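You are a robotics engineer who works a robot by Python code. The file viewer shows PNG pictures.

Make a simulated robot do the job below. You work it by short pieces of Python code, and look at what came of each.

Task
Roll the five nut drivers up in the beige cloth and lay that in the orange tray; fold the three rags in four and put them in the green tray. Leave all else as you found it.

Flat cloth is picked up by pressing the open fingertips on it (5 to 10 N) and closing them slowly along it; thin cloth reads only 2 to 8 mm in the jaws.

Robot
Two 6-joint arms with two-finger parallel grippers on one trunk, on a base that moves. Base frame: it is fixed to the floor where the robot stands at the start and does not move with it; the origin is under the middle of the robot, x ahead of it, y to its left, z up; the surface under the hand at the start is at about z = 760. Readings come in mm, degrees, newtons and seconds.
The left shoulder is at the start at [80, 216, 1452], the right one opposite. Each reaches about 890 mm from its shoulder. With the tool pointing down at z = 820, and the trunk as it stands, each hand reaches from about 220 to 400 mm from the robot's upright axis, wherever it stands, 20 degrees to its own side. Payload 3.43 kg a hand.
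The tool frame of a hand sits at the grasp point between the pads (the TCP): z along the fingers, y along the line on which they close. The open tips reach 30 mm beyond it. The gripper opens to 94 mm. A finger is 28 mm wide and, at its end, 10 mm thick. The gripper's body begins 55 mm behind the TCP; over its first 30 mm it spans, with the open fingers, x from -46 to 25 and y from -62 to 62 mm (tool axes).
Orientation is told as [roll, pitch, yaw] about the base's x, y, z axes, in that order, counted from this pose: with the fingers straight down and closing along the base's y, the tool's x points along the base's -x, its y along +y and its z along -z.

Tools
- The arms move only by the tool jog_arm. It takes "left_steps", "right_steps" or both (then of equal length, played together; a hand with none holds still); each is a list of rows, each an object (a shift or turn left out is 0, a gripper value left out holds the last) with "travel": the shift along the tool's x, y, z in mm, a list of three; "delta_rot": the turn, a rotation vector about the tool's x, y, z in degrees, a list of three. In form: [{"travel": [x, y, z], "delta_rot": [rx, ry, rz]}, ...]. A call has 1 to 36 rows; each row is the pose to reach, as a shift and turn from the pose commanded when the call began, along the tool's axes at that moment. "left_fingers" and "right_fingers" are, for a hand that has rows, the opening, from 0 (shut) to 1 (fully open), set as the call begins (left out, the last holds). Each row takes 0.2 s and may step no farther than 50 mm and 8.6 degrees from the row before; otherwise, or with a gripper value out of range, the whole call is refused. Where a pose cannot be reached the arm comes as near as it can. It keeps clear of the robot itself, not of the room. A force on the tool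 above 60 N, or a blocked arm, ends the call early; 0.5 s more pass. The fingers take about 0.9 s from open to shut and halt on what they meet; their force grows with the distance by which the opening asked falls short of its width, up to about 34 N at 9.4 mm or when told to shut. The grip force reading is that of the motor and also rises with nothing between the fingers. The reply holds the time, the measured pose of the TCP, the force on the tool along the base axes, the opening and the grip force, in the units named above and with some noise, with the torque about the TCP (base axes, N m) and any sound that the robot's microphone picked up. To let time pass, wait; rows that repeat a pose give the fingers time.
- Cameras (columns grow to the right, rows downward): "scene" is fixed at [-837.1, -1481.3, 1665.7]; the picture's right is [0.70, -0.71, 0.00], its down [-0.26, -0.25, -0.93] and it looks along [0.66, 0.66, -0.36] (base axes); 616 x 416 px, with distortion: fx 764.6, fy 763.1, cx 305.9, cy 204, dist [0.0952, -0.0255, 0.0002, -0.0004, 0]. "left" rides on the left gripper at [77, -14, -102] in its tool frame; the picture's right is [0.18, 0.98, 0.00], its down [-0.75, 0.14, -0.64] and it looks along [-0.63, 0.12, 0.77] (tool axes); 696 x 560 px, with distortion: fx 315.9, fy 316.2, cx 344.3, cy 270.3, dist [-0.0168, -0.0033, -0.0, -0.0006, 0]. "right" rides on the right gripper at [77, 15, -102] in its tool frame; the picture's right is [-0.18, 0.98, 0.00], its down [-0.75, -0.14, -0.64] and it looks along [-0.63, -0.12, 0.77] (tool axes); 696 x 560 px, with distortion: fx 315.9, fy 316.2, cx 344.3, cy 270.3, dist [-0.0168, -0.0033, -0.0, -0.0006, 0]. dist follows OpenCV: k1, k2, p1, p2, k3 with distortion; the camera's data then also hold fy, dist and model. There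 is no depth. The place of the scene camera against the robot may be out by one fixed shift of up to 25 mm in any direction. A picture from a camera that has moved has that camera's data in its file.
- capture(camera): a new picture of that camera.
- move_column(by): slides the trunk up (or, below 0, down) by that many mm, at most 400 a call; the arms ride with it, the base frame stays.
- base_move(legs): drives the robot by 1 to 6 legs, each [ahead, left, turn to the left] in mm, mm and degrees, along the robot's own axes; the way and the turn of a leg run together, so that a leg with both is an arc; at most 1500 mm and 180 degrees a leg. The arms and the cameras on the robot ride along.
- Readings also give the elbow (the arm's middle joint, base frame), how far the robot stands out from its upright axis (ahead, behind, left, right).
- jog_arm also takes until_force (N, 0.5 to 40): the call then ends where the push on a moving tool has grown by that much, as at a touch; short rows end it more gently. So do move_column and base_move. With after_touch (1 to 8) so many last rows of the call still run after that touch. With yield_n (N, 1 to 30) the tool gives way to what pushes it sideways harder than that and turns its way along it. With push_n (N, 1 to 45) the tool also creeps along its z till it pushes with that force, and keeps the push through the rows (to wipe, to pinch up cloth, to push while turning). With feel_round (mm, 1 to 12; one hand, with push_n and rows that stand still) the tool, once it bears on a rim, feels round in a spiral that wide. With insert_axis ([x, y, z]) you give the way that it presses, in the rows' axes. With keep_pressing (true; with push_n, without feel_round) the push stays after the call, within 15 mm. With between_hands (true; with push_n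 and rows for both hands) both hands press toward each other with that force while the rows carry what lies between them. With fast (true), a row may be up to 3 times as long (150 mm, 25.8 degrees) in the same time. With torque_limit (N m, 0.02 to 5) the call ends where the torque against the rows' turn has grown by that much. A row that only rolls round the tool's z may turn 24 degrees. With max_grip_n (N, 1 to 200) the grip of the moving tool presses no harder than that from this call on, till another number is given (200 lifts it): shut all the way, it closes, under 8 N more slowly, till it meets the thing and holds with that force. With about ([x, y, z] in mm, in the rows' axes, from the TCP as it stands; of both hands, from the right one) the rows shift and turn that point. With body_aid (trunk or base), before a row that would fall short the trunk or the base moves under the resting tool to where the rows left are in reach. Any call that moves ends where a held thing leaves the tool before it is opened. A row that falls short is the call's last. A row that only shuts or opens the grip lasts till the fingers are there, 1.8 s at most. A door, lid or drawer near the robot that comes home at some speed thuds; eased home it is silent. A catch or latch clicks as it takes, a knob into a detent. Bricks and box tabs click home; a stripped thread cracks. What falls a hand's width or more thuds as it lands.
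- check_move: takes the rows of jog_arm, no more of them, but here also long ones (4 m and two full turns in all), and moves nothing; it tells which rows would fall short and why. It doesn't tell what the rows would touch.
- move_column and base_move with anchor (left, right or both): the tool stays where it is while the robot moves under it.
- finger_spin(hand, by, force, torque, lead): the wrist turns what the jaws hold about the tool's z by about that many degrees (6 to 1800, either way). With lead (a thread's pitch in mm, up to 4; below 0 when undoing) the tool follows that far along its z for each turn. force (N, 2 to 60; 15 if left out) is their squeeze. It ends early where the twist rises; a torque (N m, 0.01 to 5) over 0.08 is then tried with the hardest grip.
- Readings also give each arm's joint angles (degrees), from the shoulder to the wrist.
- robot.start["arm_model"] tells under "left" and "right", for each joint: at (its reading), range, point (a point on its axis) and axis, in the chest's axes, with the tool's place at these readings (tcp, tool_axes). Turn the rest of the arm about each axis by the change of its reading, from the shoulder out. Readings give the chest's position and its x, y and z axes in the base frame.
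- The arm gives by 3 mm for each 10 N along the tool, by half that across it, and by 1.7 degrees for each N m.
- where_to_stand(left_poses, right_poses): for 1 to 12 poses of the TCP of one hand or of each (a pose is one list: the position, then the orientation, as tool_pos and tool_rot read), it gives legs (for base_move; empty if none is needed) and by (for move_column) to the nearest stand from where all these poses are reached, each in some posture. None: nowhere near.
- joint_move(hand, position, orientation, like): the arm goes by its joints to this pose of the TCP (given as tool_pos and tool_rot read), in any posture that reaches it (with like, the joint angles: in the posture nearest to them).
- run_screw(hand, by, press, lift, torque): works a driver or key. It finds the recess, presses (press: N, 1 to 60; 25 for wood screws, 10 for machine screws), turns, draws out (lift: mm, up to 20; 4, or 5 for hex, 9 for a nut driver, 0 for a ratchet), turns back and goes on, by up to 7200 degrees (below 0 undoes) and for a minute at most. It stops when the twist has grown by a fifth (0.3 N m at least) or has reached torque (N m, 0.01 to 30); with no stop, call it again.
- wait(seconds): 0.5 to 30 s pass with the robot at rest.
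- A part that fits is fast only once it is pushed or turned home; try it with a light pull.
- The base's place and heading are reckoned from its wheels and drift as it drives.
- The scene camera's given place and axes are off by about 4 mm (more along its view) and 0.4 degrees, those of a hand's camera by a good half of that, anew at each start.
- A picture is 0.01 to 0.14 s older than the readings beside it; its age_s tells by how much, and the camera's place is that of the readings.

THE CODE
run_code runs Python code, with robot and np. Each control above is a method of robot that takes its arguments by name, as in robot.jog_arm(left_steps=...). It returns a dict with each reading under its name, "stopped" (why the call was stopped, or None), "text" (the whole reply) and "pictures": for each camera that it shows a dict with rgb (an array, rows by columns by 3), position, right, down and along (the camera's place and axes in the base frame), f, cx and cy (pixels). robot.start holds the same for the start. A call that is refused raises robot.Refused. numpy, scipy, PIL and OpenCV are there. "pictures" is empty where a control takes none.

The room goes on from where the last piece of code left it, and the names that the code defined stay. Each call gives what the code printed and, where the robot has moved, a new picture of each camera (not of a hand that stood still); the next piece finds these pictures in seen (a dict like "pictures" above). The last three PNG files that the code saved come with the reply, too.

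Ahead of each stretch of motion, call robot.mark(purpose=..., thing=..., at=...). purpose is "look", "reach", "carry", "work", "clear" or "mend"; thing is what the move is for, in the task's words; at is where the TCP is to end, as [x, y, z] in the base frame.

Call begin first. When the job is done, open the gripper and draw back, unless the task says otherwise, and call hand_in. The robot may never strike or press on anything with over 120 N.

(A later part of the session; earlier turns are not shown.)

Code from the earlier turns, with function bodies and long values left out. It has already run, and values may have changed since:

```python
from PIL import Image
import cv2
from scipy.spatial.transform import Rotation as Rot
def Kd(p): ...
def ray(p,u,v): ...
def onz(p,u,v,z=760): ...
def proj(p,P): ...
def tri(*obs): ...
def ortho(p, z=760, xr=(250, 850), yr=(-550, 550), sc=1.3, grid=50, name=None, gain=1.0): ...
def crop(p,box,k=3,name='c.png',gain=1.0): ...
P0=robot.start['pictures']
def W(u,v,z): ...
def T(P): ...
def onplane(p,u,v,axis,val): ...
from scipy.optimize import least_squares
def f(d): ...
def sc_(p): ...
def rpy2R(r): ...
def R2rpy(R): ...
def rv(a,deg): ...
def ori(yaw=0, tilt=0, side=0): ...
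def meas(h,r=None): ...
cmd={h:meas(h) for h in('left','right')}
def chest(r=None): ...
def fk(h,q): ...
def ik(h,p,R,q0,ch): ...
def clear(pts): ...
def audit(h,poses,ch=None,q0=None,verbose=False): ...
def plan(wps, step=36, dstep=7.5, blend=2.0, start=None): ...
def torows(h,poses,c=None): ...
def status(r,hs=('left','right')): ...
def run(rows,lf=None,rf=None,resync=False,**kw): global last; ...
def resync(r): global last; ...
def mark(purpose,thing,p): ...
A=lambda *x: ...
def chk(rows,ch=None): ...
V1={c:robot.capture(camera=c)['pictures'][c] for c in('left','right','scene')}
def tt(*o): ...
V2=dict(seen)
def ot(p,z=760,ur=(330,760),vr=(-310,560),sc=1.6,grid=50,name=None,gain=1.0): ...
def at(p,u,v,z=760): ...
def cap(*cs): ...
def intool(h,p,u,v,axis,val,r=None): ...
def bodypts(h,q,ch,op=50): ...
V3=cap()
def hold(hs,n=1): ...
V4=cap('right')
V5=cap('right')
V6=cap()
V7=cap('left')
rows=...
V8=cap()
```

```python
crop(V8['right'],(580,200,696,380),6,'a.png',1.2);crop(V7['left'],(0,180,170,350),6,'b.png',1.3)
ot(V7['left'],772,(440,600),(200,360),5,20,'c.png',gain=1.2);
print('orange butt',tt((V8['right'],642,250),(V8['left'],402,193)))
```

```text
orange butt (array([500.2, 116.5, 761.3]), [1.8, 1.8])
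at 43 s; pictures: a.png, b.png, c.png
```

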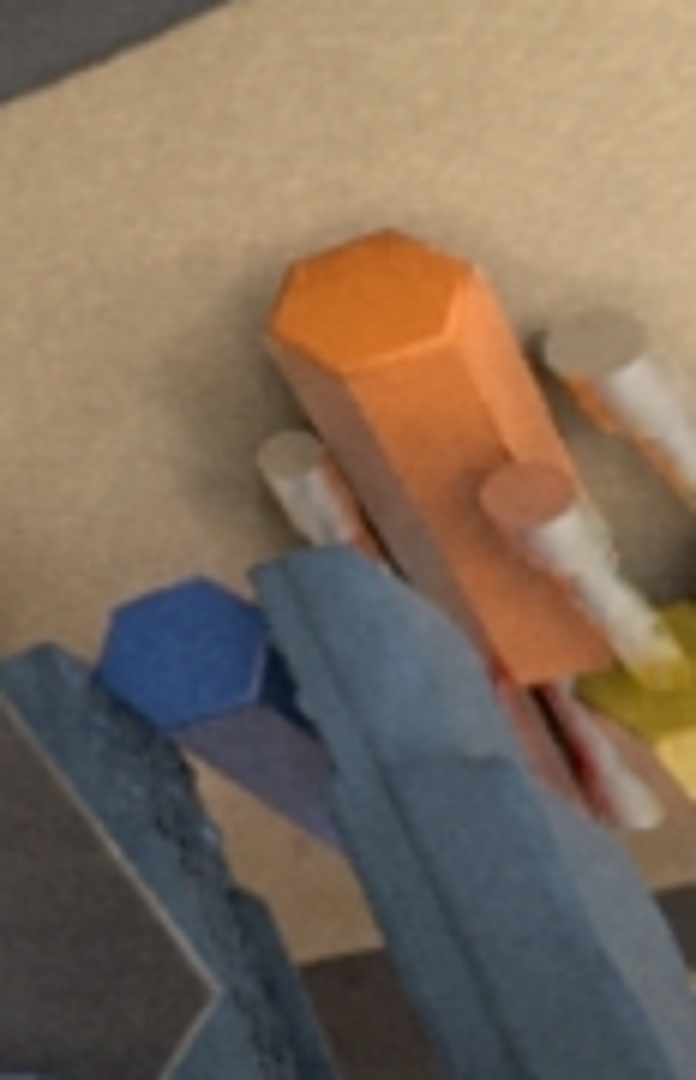

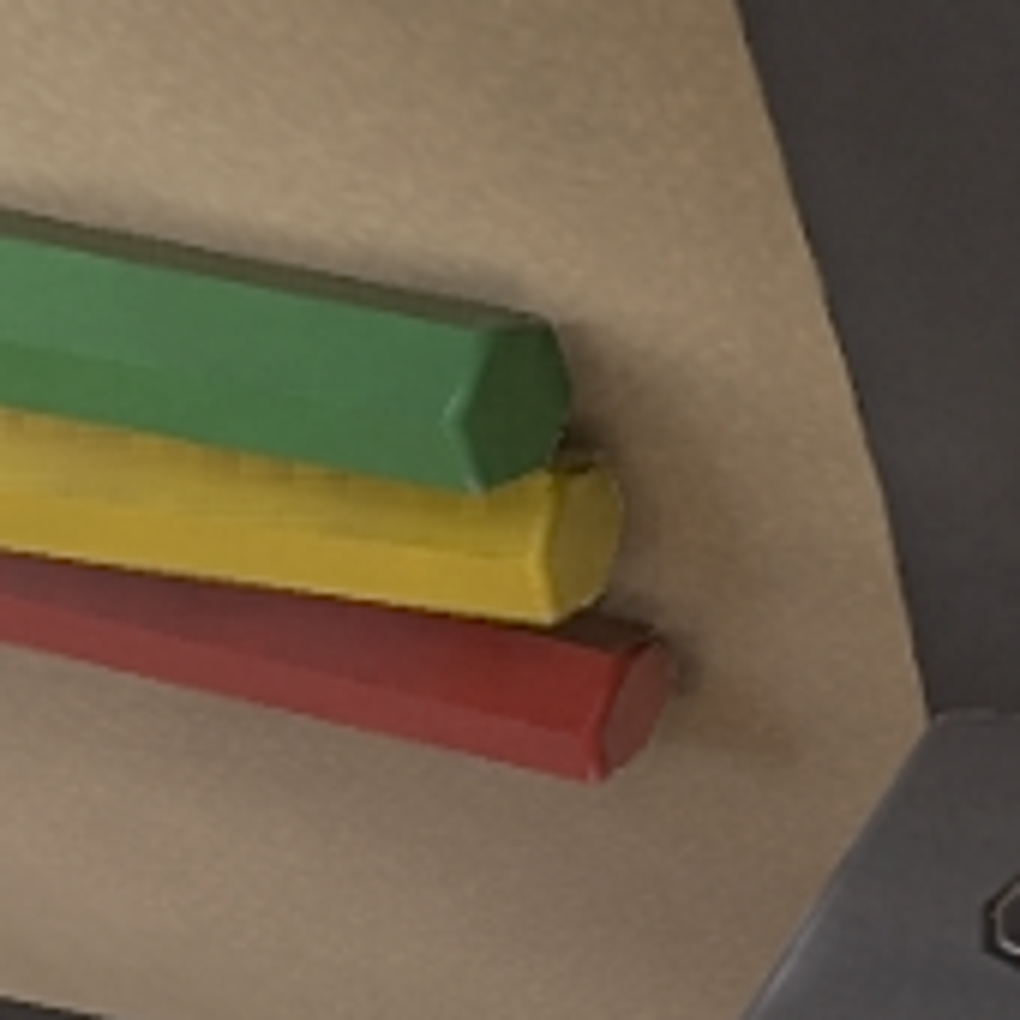

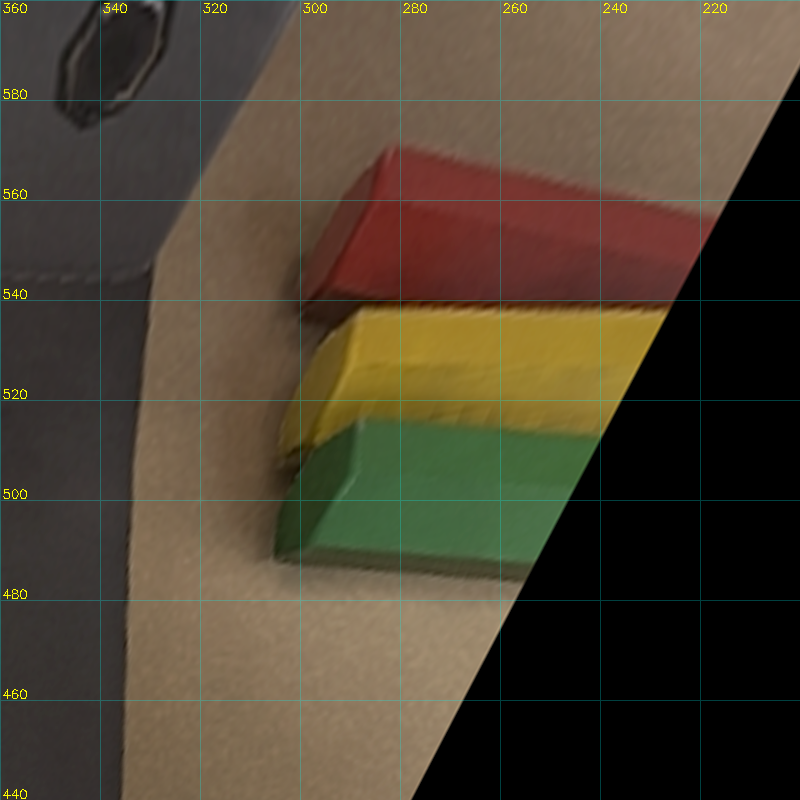

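```python
def sub(p,u,v,w=3):
    g=cv2.cvtColor(p['rgb'],cv2.COLOR_RGB2GRAY)
    if min(u,v,695-u,559-v)<w+3: return (u,v)
    c=cv2.cornerSubPix(g,np.array([[[u,v]]],np.float32),(w,w),(-1,-1),(3,30,.01))[0,0]
    return (float(c[0]),float(c[1])) if np.hypot(c[0]-u,c[1]-v)<2.5 else (u,v)
OB={'cNR':[(P0,'right',563,22),(V6,'right',581,236),(V8,'left',654,160)],
 'cFR':[(P0,'left',1,211),(P0,'right',448,288),(V6,'right',198,238),(V8,'left',66,20)],
 'cNL':[(P0,'left',397,13),(V5,'right',578,222),(V6,'left',495,330),(V7,'left',92,24)],
 'cFL':[(P0,'left',258,298),(V2,'left',380,26.5),(V5,'right',122,281),(V6,'left',109,268)],
 'tNL':[(P0,'left',616,110),(V7,'left',542,56)],'tFR':[(V2,'right',187,74),(V8,'right',73,178)],'tFL':[(V3,'left',172,239),(V2,'left',560,97)],
 'G1':[(P0,'right',330,156),(V3,'right',401,108),(V8,'right',393,24)],
 'B1':[(P0,'right',289,263),(V3,'right',117,77),(V8,'right',221,181),(V4,'right',433,21)],
 'B2':[(P0,'right',295,246),(V3,'right',176,82),(V8,'right',245,157),(V4,'right',500,30),(V2,'right',262,9)][:4],
 'W1':[(V8,'left',307,19),(V8,'right',503,245)],
 'G2':[(V6,'right',526,215),(V8,'left',642,103),(P0,'right',523,72)],
 'brL':[(V1,'left',312,167),(V1,'right',637,119)],'brR':[(V1,'right',252,172),(V2,'right',349,276)]}
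OB={k:[(V,c,*sub(V[c],u,v)) for V,c,u,v in o] for k,o in OB.items()}
CAL={'left':np.zeros(6),'right':np.zeros(6)}
def fixp(p,c,x=None,dr=None):
    x=CAL[c] if x is None else x
    M=np.stack([p['right'],p['down'],p['along']],1);M2=M@Rot.from_rotvec(x[:3],degrees=True).as_matrix()
    pos=np.array(p['position'])+M@x[3:]
    if dr is not None:
        Z=rv([0,0,1],dr[2]);M2=Z@M2;pos=Z@pos+[dr[0],dr[1],0]
    q=dict(p);q.update(position=pos,right=M2[:,0],down=M2[:,1],along=M2[:,2]);return q
names=list(OB)
X0=[tri(*[(V[c],u,v) for V,c,u,v in OB[k]])[0] for k in names]
def res(x,show=False):
    cal={'left':x[:6],'right':x[6:12]};dr=x[12:15];zt=x[15];X=x[16:].reshape(-1,3);o=[]
    for k,P in zip(names,X):
        e=[proj(fixp(V[c],c,cal[c],dr if (V is P0 or V is V1) else None),P)-[u,v] for V,c,u,v in OB[k]]
        if show: print(k,T(P),np.round(e,1).tolist())
        o+=list(np.ravel(e)/1.2)
        if k[0]=='t': o.append((P[2]-zt)/.7)
        if k[0]=='c': o.append((P[2]-zt-1.5)/1.2)
    for c in cal: o+=list(cal[c][:3]/.35)+list(cal[c][3:]/2.5)
    o+=list(dr/[3,3,.4])+[(zt-760)/4]
    return np.array(o)
r=least_squares(res,np.r_[np.zeros(15),760,np.ravel(X0)],loss='soft_l1')
np.set_printoptions(precision=2);print(r.x[:6],r.x[6:12],r.x[12:16]);np.set_printoptions(precision=1);res(r.x,True);XB=r.x
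```

```text
[ 0.08 -0.13 -0.19 -0.08 -1.25 -4.05] [-0.24 -0.46  0.16 -0.66  2.05  0.95] [  1.74   0.6   -0.22 758.64]
cNR [369.   69.5 760.2] [[0.5, 0.3], [0.2, -0.3], [-0.1, -0.2]]
cFR [672.4  57.  760.8] [[0.6, -0.4], [0.1, 0.9], [-0.0, -0.3], [0.1, -0.1]]
cNL [376.6 332.3 760. ] [[0.1, -0.1], [-1.7, 0.7], [0.3, 0.0], [-0.4, -0.4]]
cFL [679.6 319.4 760.4] [[-0.3, -0.2], [0.3, -0.8], [-0.4, 0.2], [-0.1, 0.3]]
tNL [352.6 523.2 758.6] [[0.3, 0.3], [-0.2, -0.1]]
tFR [ 722.7 -279.   758.6] [[-0.1, 1.1], [0.4, -0.4]]
tFL [736.9 517.  758.5] [[0.3, 1.4], [-13.3, -0.4]]
G1 [ 495.7 -119.   760.3] [[-0.2, 0.0], [0.1, -0.8], [0.5, 0.5]]
B1 [ 634.2 -166.6  769.5] [[-0.3, -0.3], [-0.7, 0.2], [1.4, -0.2], [0.1, -0.2]]
B2 [ 608.9 -157.3  763.4] [[-0.2, -0.2], [-0.5, 0.1], [0.9, -0.1], [0.1, -0.1]]
W1 [564.5  41.1 761.3] [[0.3, 0.1], [-0.5, 0.2]]
G2 [406.5  44.6 772.3] [[0.2, -0.1], [0.0, 0.2], [-0.3, 0.3]]
brL [735.6 390.2 990.7] [[-0.1, 1.1], [-0.1, -0.9]]
brR [ 723.4 -150.1  988.2] [[-0.3, 0.0], [0.3, -0.0]]
at 43 s; pictures: none, as the robot has not moved
```

```python
CAL={'left':XB[:6].copy(),'right':XB[6:12].copy()}
def fixall(V): return {c:(sc_(p) if c=='scene' else fixp(p,c)) for c,p in V.items()}
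def cap(*cs):
    return fixall({c:robot.capture(camera=c)['pictures'][c] for c in (cs or ('left','right','scene'))})
F7,F8=fixall(V7),fixall(V8)
print('orange butt',tt((F8['right'],642,250),(F8['left'],402,193)),'blue butt',tt((F8['right'],611,309),(F8['left'],348,211)))
R8=F8['right']
for n,q,z in[('red tip',(629,277),768),('yellow tip',(668,283),783),('green tip',(679,257),769),('orange tip',(687,336),769)]: print(n,at(R8,*q,z))
for n,q in[('green',(85,247)),('yellow',(96,270)),('red',(105,297))]: print(n,'butt',at(F7['left'],*q,769))
```

```text
orange butt (array([503.2, 110.4, 767.8]), [0.5, 0.6]) blue butt (array([534.2, 107.4, 804.7]), [1.3, 1.7])
red tip [523.6 137.1 768. ]
yellow tip [504.2 138.8 783. ]
green tip [490.9 134.8 769. ]
orange tip [535.1 269.6 769. ]
green butt [503.4 290.5 769. ]
yellow butt [525.4 289.9 769. ]
red butt [556.4 286.  769. ]
at 43 s; pictures: none, as the robot has not moved
```

```python
rows=plan({'left':[(A(523.5,116,824),ori(84,1),.6),(A(523,116,815),ori(84,0),.35)]},blend=1.2)
r=run(rows)
mark('clear','blue nut driver',A(540,180,850))
r=run(hold(('left',)),lf=34)
V9=cap()
crop(V9['right'],(560,200,696,380),6,'a.png',1.2)
```

```text
t 44.1 stopped: None
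  left tcp [522.7 115.9 815.1] dcmd [-0.3 -0.1  0.1] dang 0.2 F [-0.1  0.6  2.8] w 19.7 gf 33.6
  | left joints allow a turn about the tool's z of: [280.0, -60.0]
t 44.9 stopped: None
  left tcp [522.8 115.9 815. ] dcmd [-0.2 -0.1  0. ] dang 0.2 F [-0.2  0.8  3.5] w 33.6 gf 0.0
  | left joints allow a turn about the tool's z of: [280.0, -60.0]
at 45 s; pictures: scene, left, a.png
```

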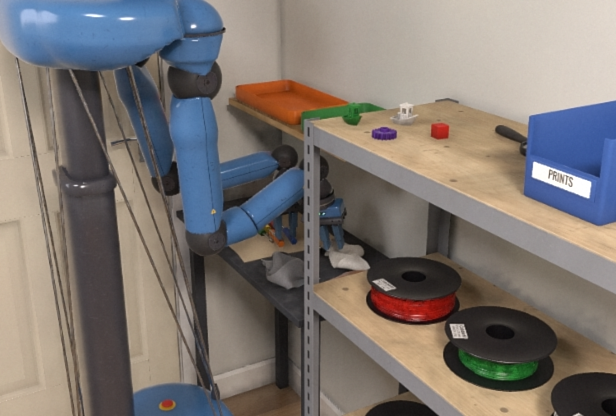

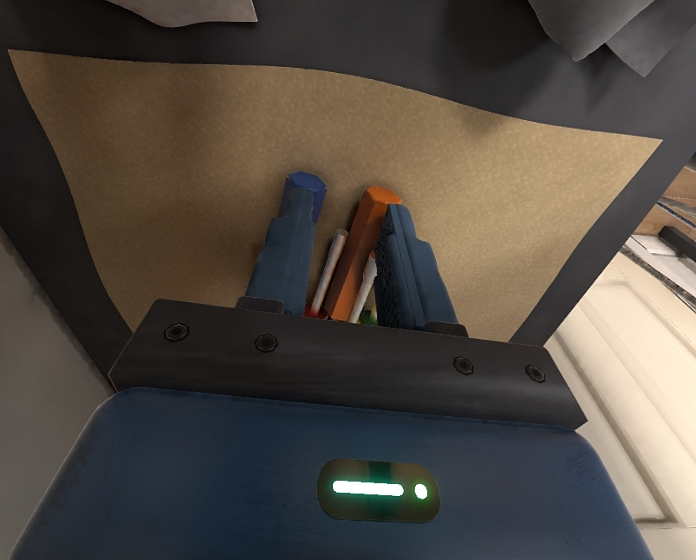

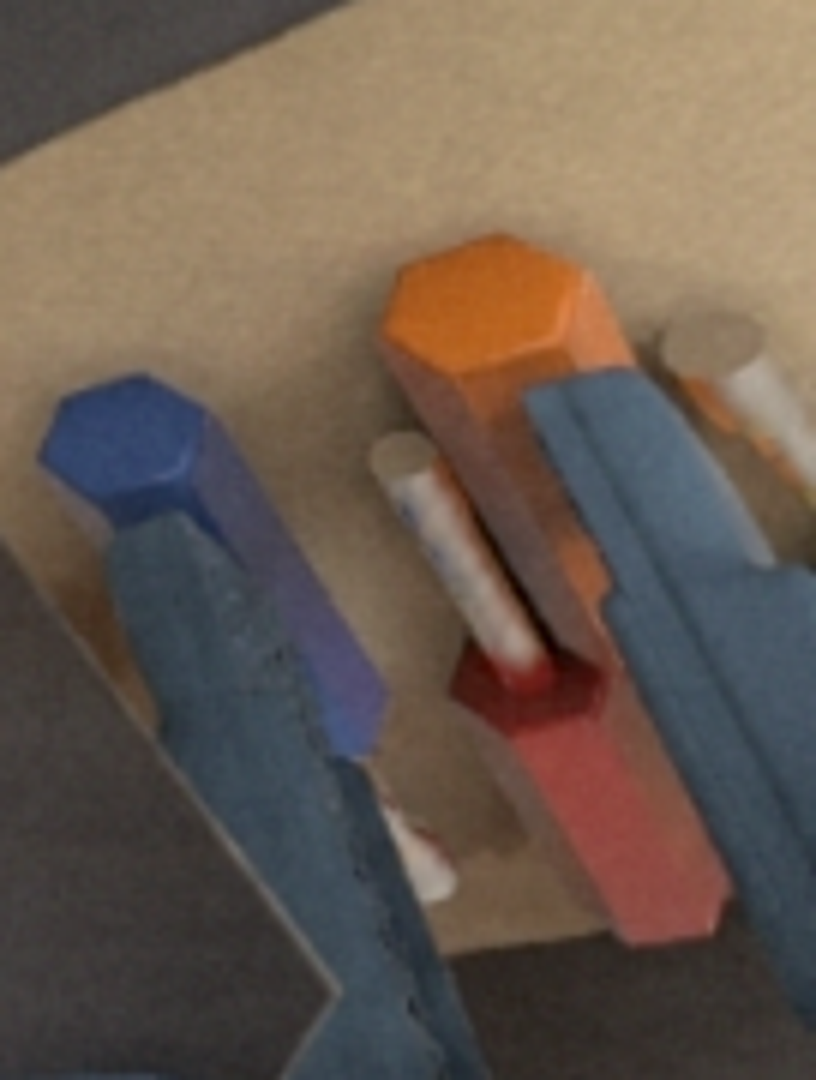

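```python
rows=plan({'left':[(A(524,118,830),ori(84,2),.7),(A(530,222,832),ori(82,2))]},blend=1.4);chk(rows)
mark('reach','the five nut drivers, to gather them on the cloth',A(530,222,793))
r=run(rows,lf=94)
V10=cap()
Image.fromarray(np.hstack([ot(V10['left'],769,(440,620),(120,330),4,20,gain=1.2),ot(V10['right'],769,(440,620),(40,250),4,20,gain=1.2)])).save('a.png')
```

```text
left rows 5 ikerr 0.0 limit margin(deg,joint,row) (np.float64(6.5), 5, 4) maxdq 6 {'shelf': 28, 'trays': 49} qend [ -13.     1.2    0.   109.3   -0.5 -108.5   95.1]
t 46.3 stopped: None
  left tcp [529.9 221.8 832.1] dcmd [-0.1 -0.2  0.1] dang 0.3 F [-1.8 -1.2  2. ] w 94.0 gf 0.1
  | left joints allow a turn about the tool's z of: [260.0, -70.0]
at 46 s; pictures: scene, left, a.png
```

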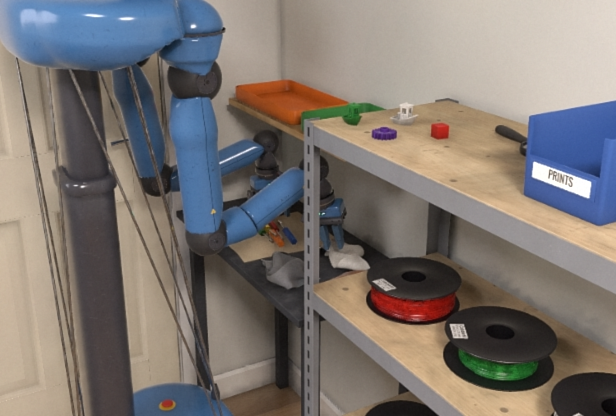

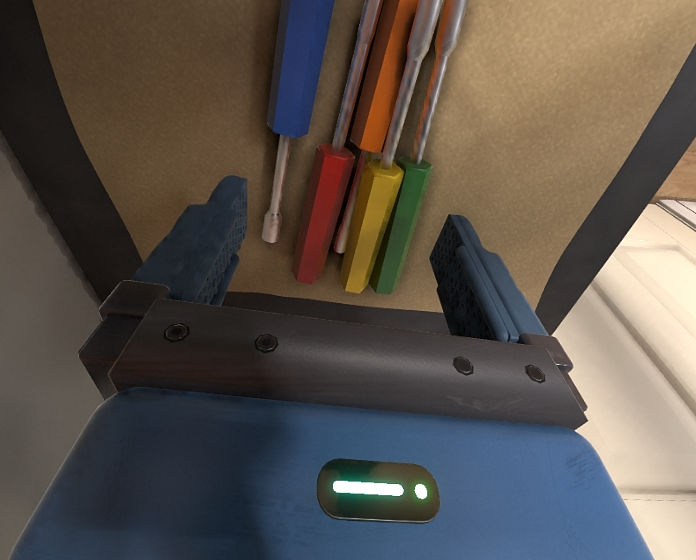

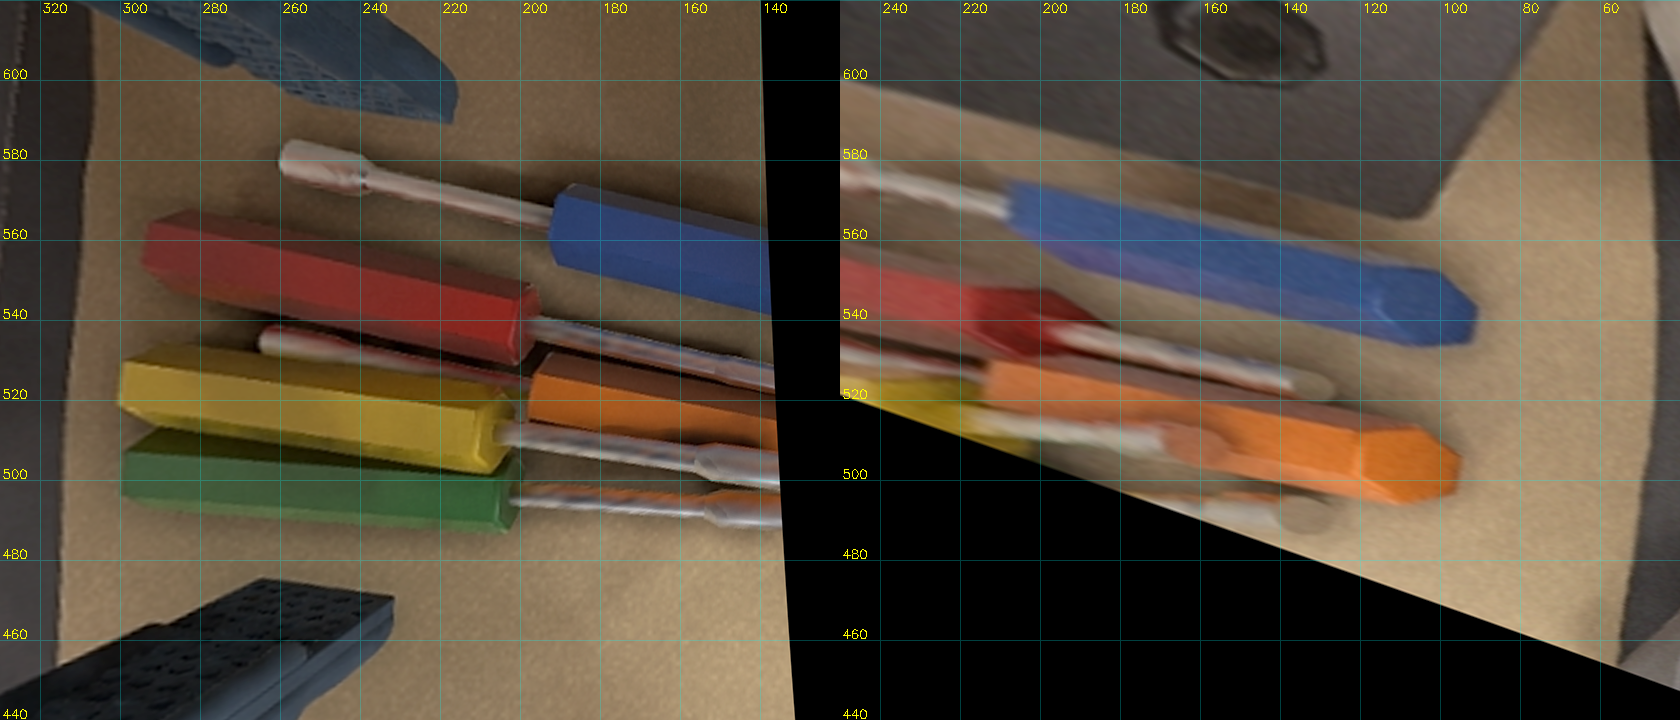

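```python
rows=plan({'left':[(A(531,226,812),ori(82,0)),(A(531,226,793.5),ori(82,0),.5)]},blend=1.2)
r=run(rows)
mark('work','gather the five nut drivers on the cloth',A(529,221,793.5))
rows={'left':[(A(531,226,793.5),ori(82,0))]*4+[(A(531-.5*k,226-1.2*k,793.5),ori(82+1.5*k,0)) for k in (1,2,3,4)]}
r=run(rows,lf=62,max_grip_n=7)
V11=cap()
Image.fromarray(np.hstack([ot(V11['left'],769,(440,620),(120,330),4,20,gain=1.2),ot(V11['right'],769,(440,620),(40,250),4,20,gain=1.2)])).save('a.png')
```

```text
t 47.3 stopped: None
  left tcp [530.9 226.1 793.6] dcmd [-0.1  0.1  0.1] dang 0.1 F [ 0.6 -0.5  2.7] w 94.0 gf 0.0
  | left joints allow a turn about the tool's z of: [260.0, -70.0]
t 51.4 stopped: None
  left tcp [529.2 220.6 793.8] dcmd [ 0.2 -0.6  0.3] dang 0.2 F [ 0.3  0.7 -0.1] w 61.8 gf 0.3
  | left joints allow a turn about the tool's z of: [270.0, -70.0]
at 51 s; pictures: scene, left, a.png
```

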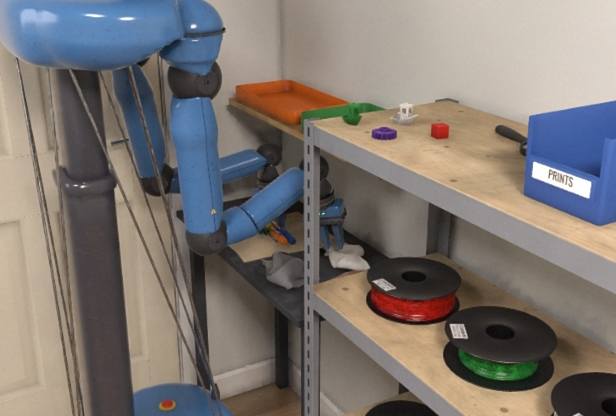

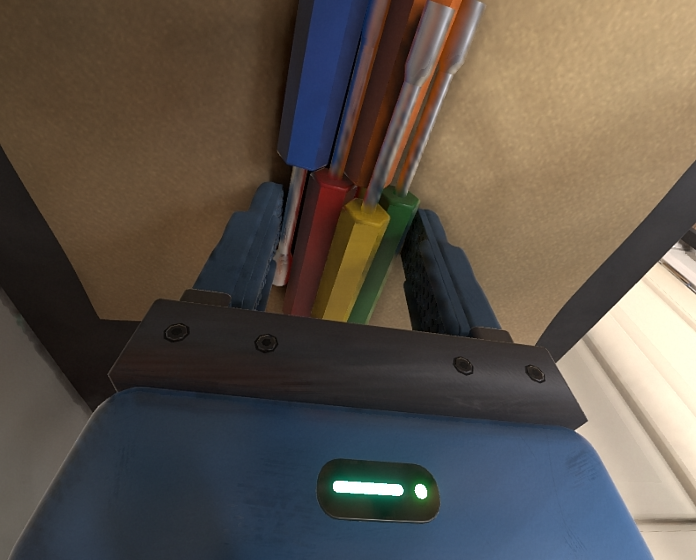

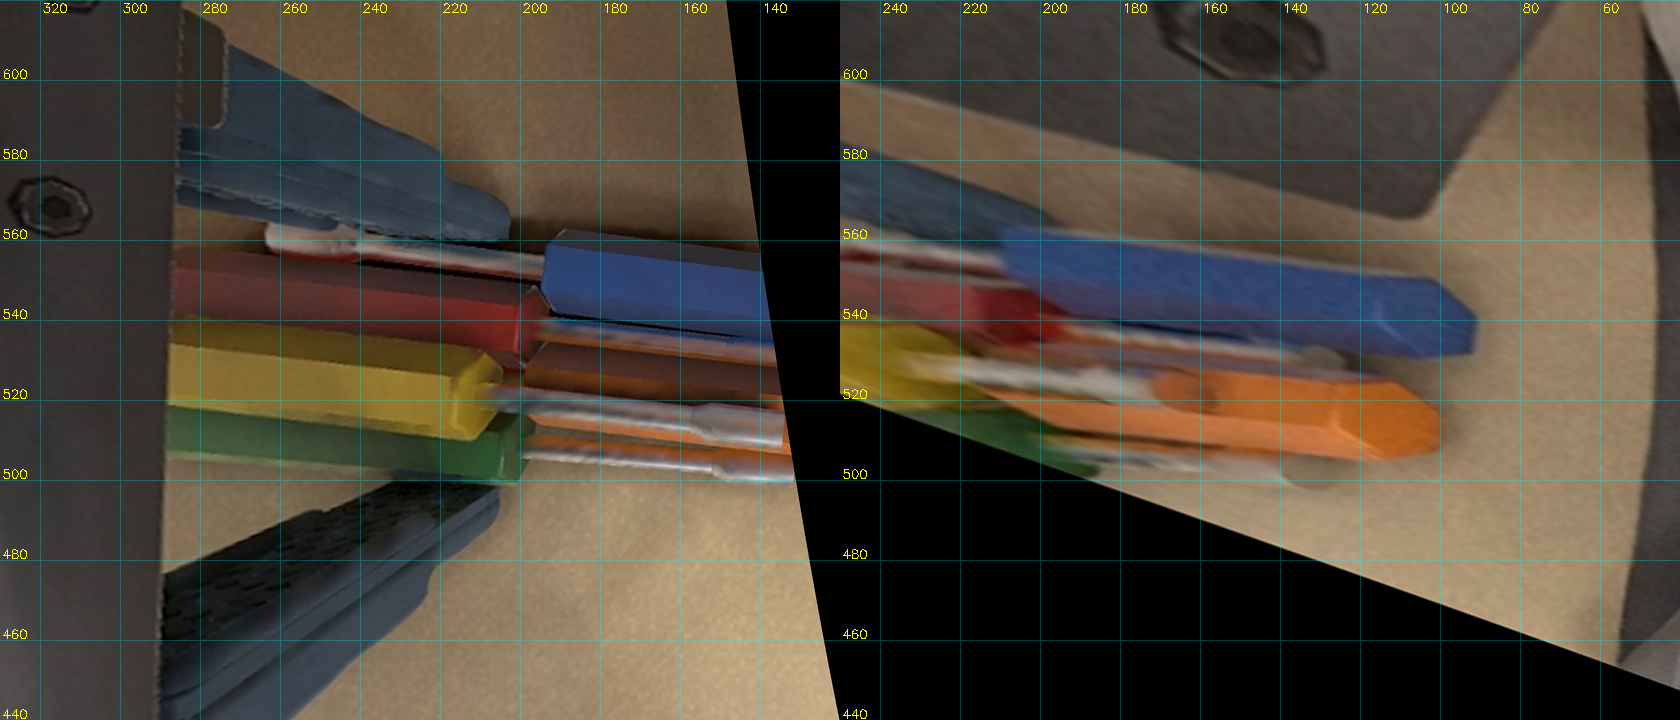

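```python
p0=cmd['left'][0]
rows={'left':[(p0,ori(88,0))]*4+[(p0+A(.4*k,-1.8*k,0),ori(88.5,0)) for k in (1,2,3,4)]}
r=run(rows,lf=53,max_grip_n=7)
V11=cap()
Image.fromarray(np.hstack([ot(V11['left'],769,(440,620),(120,330),4,20,gain=1.2),ot(V11['right'],769,(440,620),(40,250),4,20,gain=1.2)])).save('a.png')
```

```text
t 54.0 stopped: None
  left tcp [530.9 213.8 793.1] dcmd [ 0.3 -0.2 -0.4] dang 0.3 F [-0.3  1.  -0.6] w 53.1 gf 2.6
  | left joints allow a turn about the tool's z of: [270.0, -70.0]
at 54 s; pictures: scene, left, a.png
```

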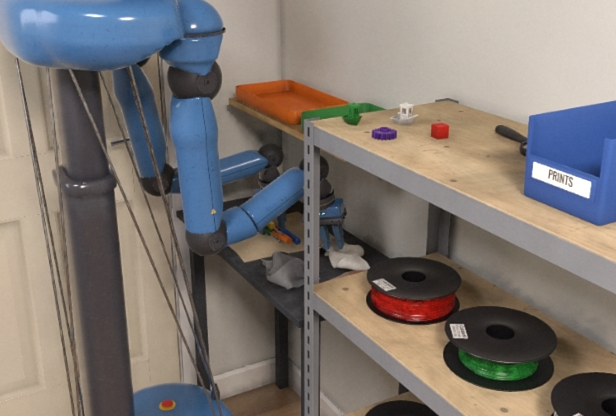

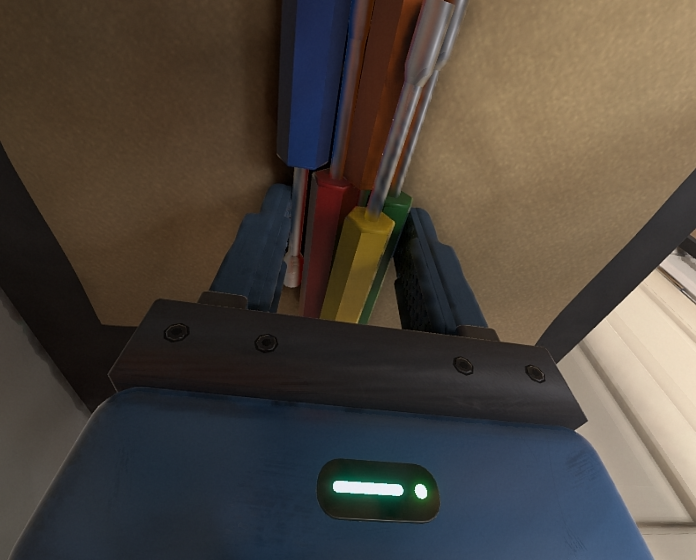

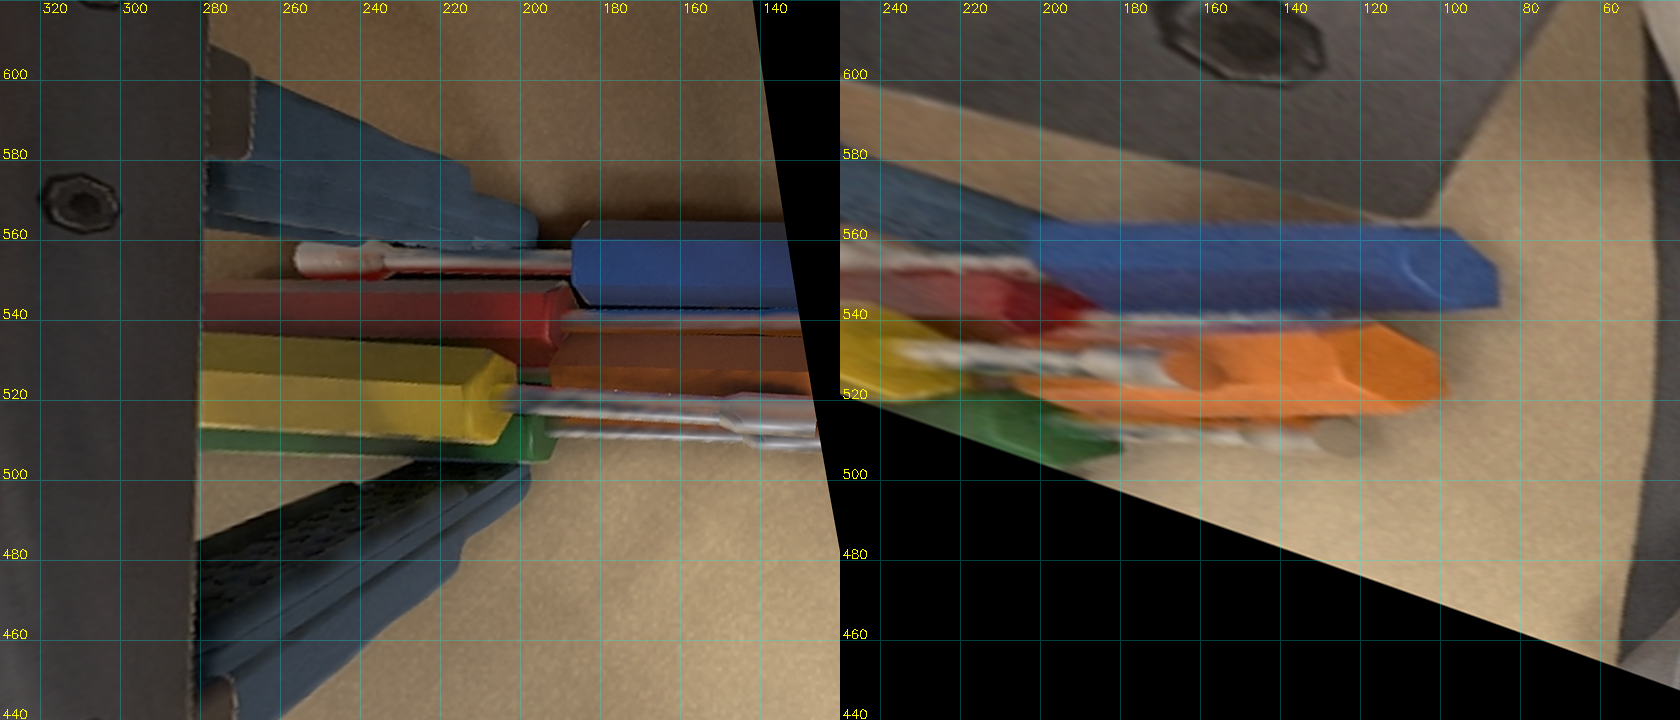

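```python
mark('clear','the gathered nut drivers',A(531,214,835))
r=run(hold(('left',),2),lf=68,max_grip_n=7)
rows=plan({'left':[(A(531,215,838),ori(88,2),.8),(A(600,250,840),ori(45,6)),(A(668,269,815),ori(0,3))],
           'right':[(A(550,-70,858),ori(36,15)),(A(615,30,850),ori(18,10)),(A(664,109,815),ori(0,3))]},blend=1.6,dstep=8.2);chk(rows)
print(robot.check_move(right_steps=torows('right',rows['right']),left_steps=torows('left',rows['left']))['text'])
mark('reach','far edge of the beige cloth',A(668,269,790))
r=run({h:rows[h] for h in rows},rf=38,max_grip_n=200)
V12=cap()
Image.fromarray(np.hstack([ot(V12['left'],760,(540,740),(160,360),4,20,gain=1.3),ot(V12['right'],760,(540,740),(20,220),4,20,gain=1.3)])).save('a.png')
```

```text
t 55.0 stopped: None
  left tcp [531.  213.7 793.9] dcmd [ 0.4 -0.3  0.4] dang 0.3 F [-0.3  0.7 -0.6] w 67.9 gf 0.0
  | left joints allow a turn about the tool's z of: [270.0, -70.0]
left rows 14 ikerr 0.0 limit margin(deg,joint,row) (np.float64(6.0), 5, 2) maxdq 9 {'shelf': 21, 'trays': 42, 'bwall': 29} qend [ -3.9  20.7   0.   80.3  -0.2 -97.9   4.1]
right rows 14 ikerr 0.0 limit margin(deg,joint,row) (np.float64(14.0), 5, 5) maxdq 6 {'shelf': 9, 'trays': 31, 'bwall': 33, 'brR': 43} qend [-26.6  30.1   0.   65.3  -1.3 -92.7  26.3]
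every row is in reach
t 58.3 stopped: None
  left tcp [667.9 268.5 815.2] dcmd [-0.1 -0.5  0.2] dang 0.1 F [-2.2 -0.1  1.5] w 67.9 gf 0.0
  right tcp [663.9 109.6 814.6] dcmd [-0.1  0.6 -0.4] dang 0.1 F [ 1.1 -0.3  0.7] w 37.7 gf 0.0
  | left joints allow a turn about the tool's z of: [170.0, -160.0] / right joints allow a turn about the tool's z of: [140.0, -190.0]
at 58 s; pictures: scene, right, left, a.png
```

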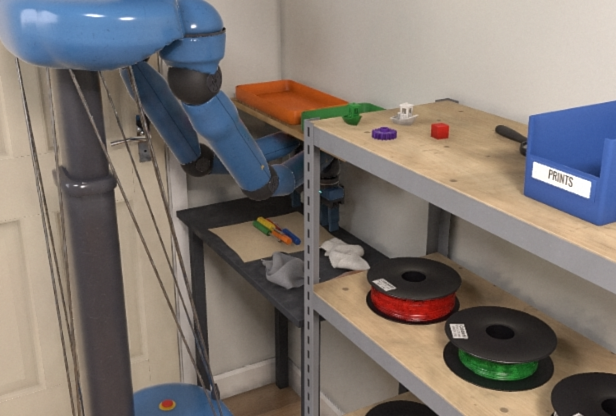

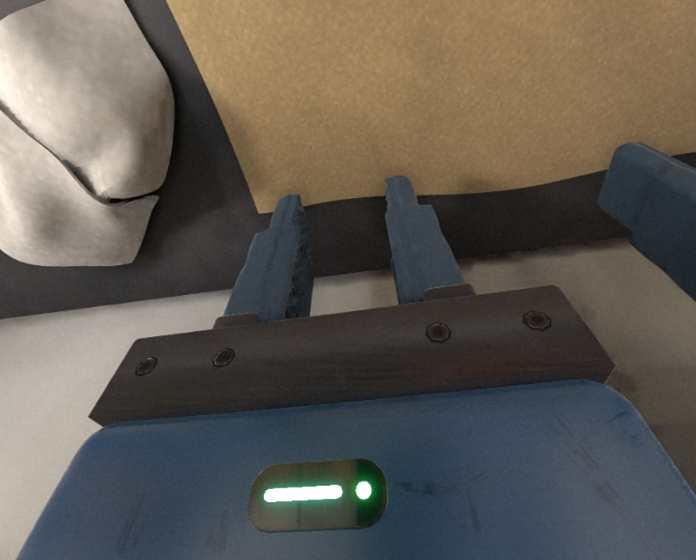

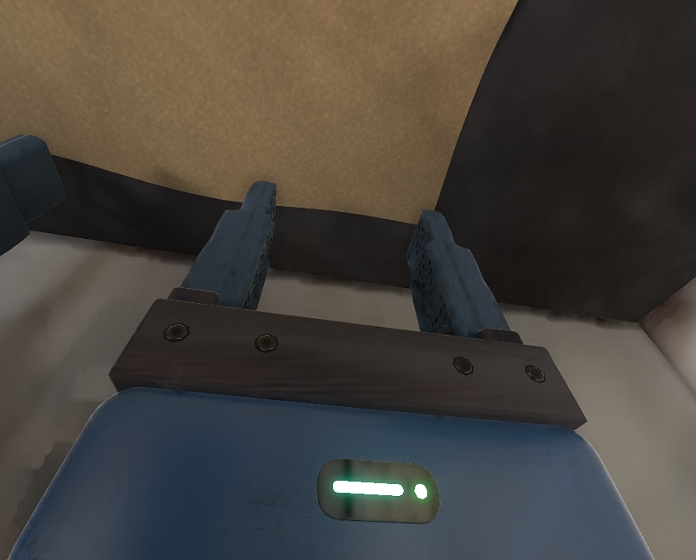

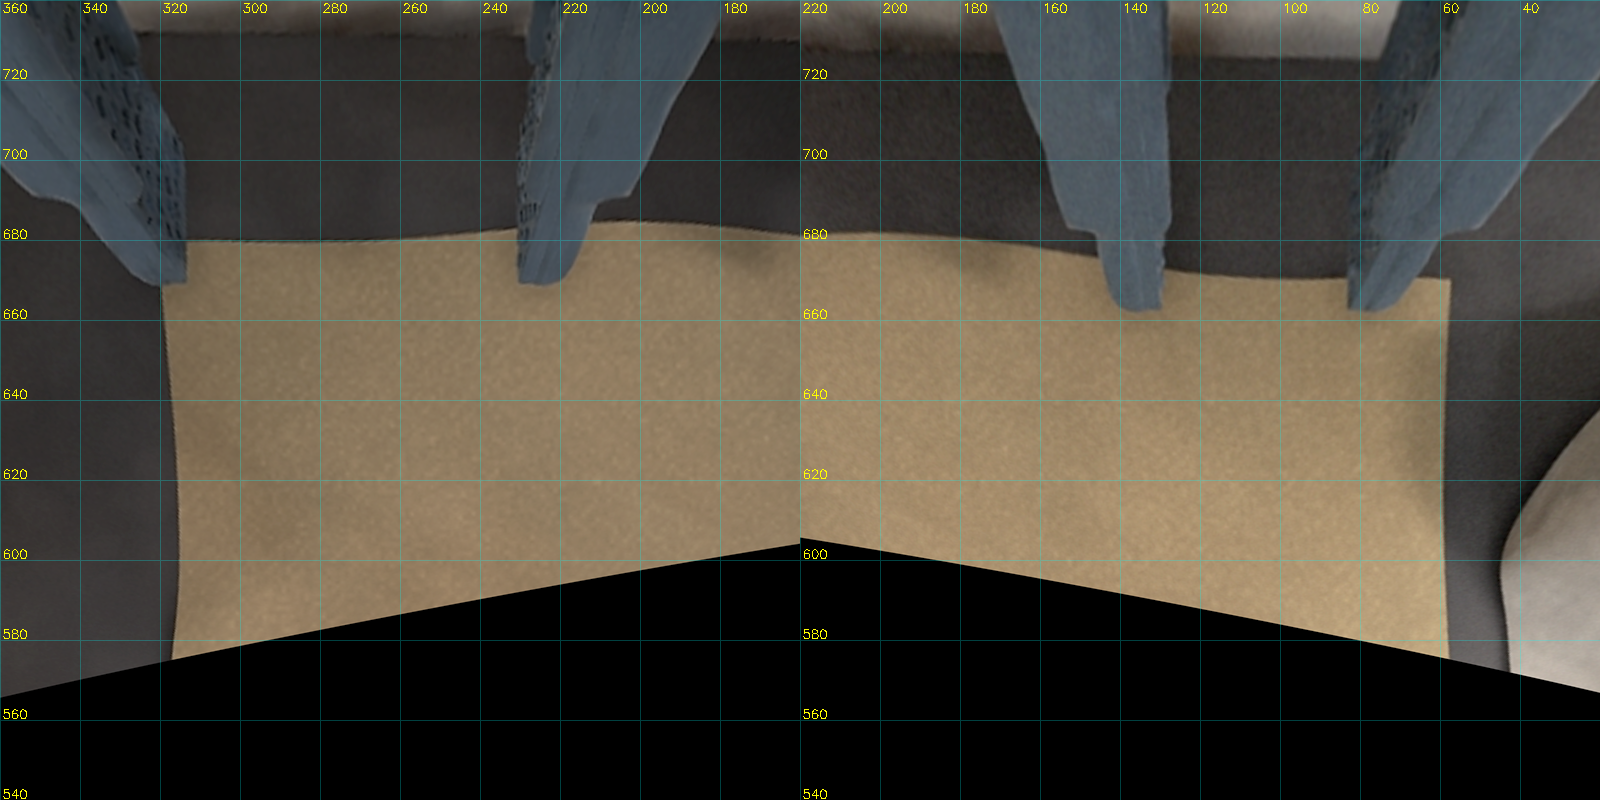

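```python
rows=plan({'left':[(A(673,269,803),ori(0,1),.5),(A(673,269,792),ori(0,0),.4)],'right':[(A(665.5,109,803),ori(0,1),.5),(A(665.5,109,792),ori(0,0),.4)]},blend=1.2)
r=run(rows,lf=38)
r=run(hold(('left','right'),3),push_n=7)
print(r['text'])
```

```text
t 59.3 stopped: None
  left tcp [673.2 268.8 792.1] dcmd [ 0.2 -0.2  0.1] dang 0.1 F [-1.2  0.8  3.8] w 38.0 gf 0.2
  right tcp [664.6 109.  791.5] dcmd [-0.9  0.  -0.5] dang 0.3 F [-0.7 -0.3  1.2] w 37.7 gf 0.1
  | left joints allow a turn about the tool's z of: [170.0, -160.0] / right joints allow a turn about the tool's z of: [140.0, -190.0]
t 60.0 stopped: None
  left tcp [672.4 268.7 791.3] dcmd [-0.6 -0.3 -0.7] dang 0.2 F [-0.7  1.7  7.3] w 38.0 gf 0.0
  right tcp [665.  109.  790.6] dcmd [-0.5  0.  -1.4] dang 0.1 F [-1.5 -0.7  6.3] w 37.7 gf 0.0
  | left joints allow a turn about the tool's z of: [170.0, -160.0] / right joints allow a turn about the tool's z of: [140.0, -190.0]
time: 60.0
left_tool_pos: [719.0, 85.5, 791.3]
left_tool_rot: [0.0, -0.2, -15.0]
left_ft_force: [-0.2, 1.8, 7.3]
left_mean force: [-0.23, 1.25, 5.12]
left_ft_torque: [-0.16, 0.1, 0.02]
left_grip_width: 38.0
left_gripper_force: 0.0
left_joint angles: [-3.8, 23.2, 0.0, 72.2, 0.0, -95.2, 4.0]
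left_elbow: [417.0, 189.9, 1003.0]
right_tool_pos: [670.6, -66.8, 790.6]
right_tool_rot: [0.1, 0.1, -15.0]
right_ft_force: [-1.6, -0.3, 6.3]
right_mean force: [-1.48, -0.17, 4.38]
right_ft_torque: [-0.03, -0.54, -0.15]
right_grip_width: 37.7
right_gripper_force: 0.0
right_joint angles: [-26.0, 32.8, 0.0, 56.2, 0.1, -89.2, 25.7]
right_elbow: [360.0, -126.0, 1038.0]
left joints allow a turn about the tool's z of: [170.0, -160.0]
right joints allow a turn about the tool's z of: [140.0, -190.0]
trunk travel left (down, up): [-653.0, 187.0]
robot x, y, heading: [117.2, 62.6, -15.3]
stands out: [620.0, 410.0, 340.0, 350.0]
chest position: [115.2, 60.5, 1321.8]
chest axes: [[0.9648, -0.2629, 0.0006], [0.2629, 0.9648, 0.0], [-0.0006, 0.0001, 1.0]]
at 60 s; pictures: scene, right, left
```

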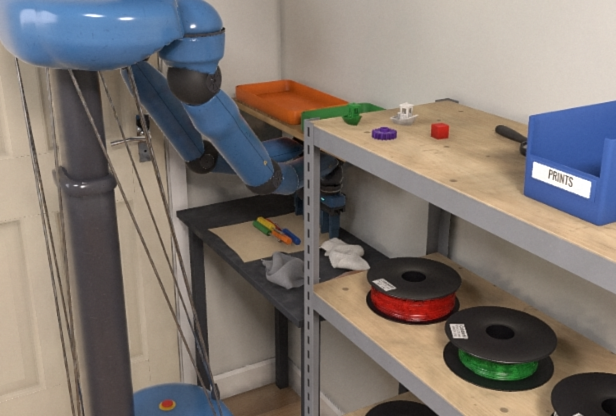

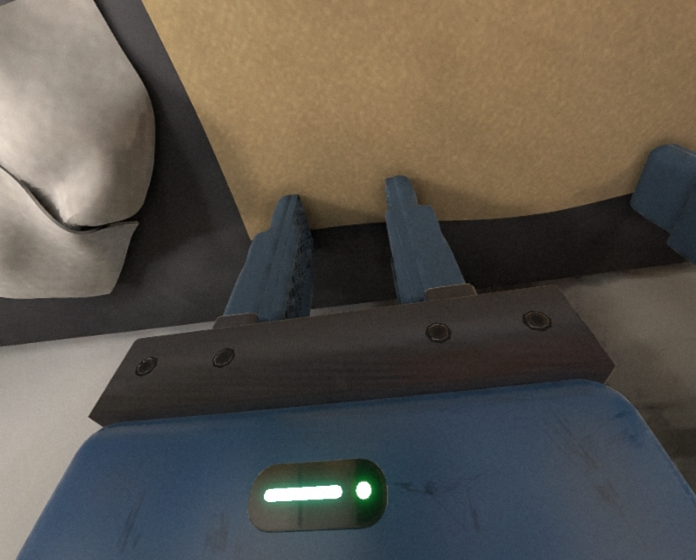

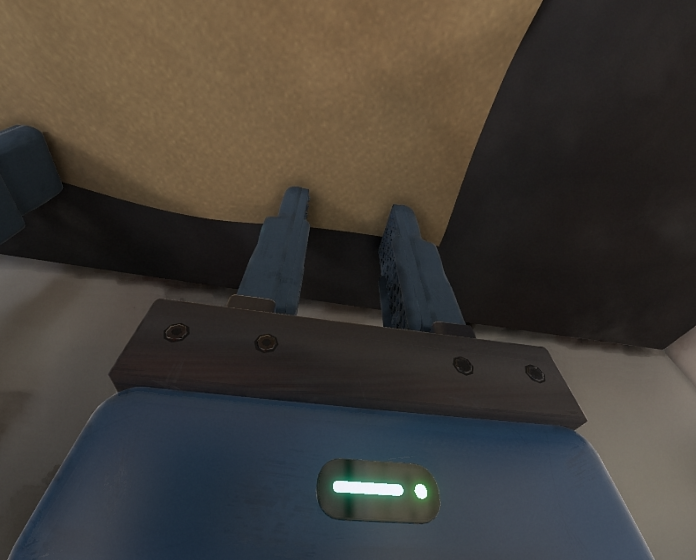

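```python
mark('work','pinch the far edge of the beige cloth',A(673,255,791))
pl,Rl=cmd['left'];pr,Rr_=cmd['right']
ks=[0.5,3,6,9,12,14,14]
rows={'left':[(pl+A(0,-k,0),Rl) for k in ks],'right':[(pr+A(0,k,0),Rr_) for k in ks]}
r=run(rows,lf=0,rf=0,push_n=8,max_grip_n=22)
```

```text
t 63.2 stopped: None
  left tcp [672.4 255.4 791.3] dcmd [0.  0.8 0. ] dang 0.3 F [-1.   4.7  8.3] w 1.7 gf 20.3
  right tcp [665.5 121.8 790.5] dcmd [ 0.4 -1.3 -0.1] dang 0.4 F [ 0.  -5.9  6.1] w 1.7 gf 20.9
  | left joints allow a turn about the tool's z of: [170.0, -160.0] / right joints allow a turn about the tool's z of: [140.0, -200.0]
at 63 s; pictures: scene, right, left
```

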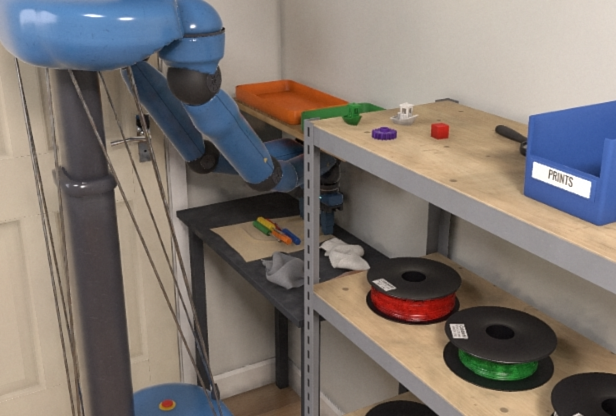

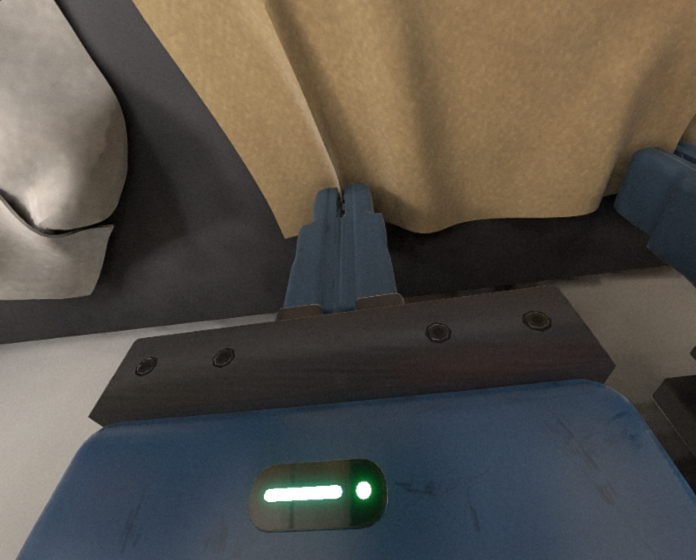

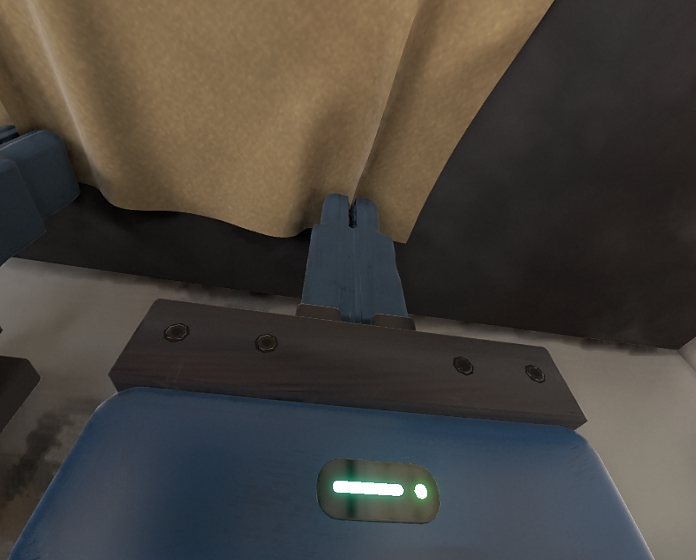

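```python
def tipw(u,v,z,R,k=1): return (A(u,v,z)-30*R[:,2],R,k)
arc=[(662,783,8),(628,815,26),(575,832,43),(530,824,54),(500,803,60)]
wp={'left':[tipw(u,v,z,ori(0,t),.8) for (u,z,t),v in zip(arc,(257,260,262,263,263))],'right':[tipw(u-d,v,z,ori(0,t),.8) for (u,z,t),v,d in zip(arc,(121,119,117,116,116),(6,4,2,1,1))]}
rows=plan(wp,blend=1.6);chk(rows)
print(robot.check_move(right_steps=torows('right',rows['right']),left_steps=torows('left',rows['left']))['text'])
```

```text
left rows 12 ikerr 0.0 limit margin(deg,joint,row) (np.float64(19.9), 5, 0) maxdq 13 {'shelf': 40, 'bwall': 27, 'table': 19} qend [-18.3 -35.7   0.  116.8 -36.8 -27.4  43.2]
right rows 12 ikerr 0.0 limit margin(deg,joint,row) (np.float64(25.2), 5, 1) maxdq 11 {'shelf': 40, 'bwall': 34, 'table': 19} qend [-63.9 -12.9   0.  102.4 -57.3 -67.1  76.6]
right hand would fall short: row 12 (row 12: the arm would meet the robot's body; short by 8.0 mm and 1.0 degrees; no clear posture reaches the last pose from here; it does with the base 0.0 mm ahead and 100.0 to the left; it does with the tool turned by [4.0, 14.0, 0.0] degrees about the base axes; with body_aid the robot looks for a place from which the rows are in reach)
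at 63 s; pictures: scene
```

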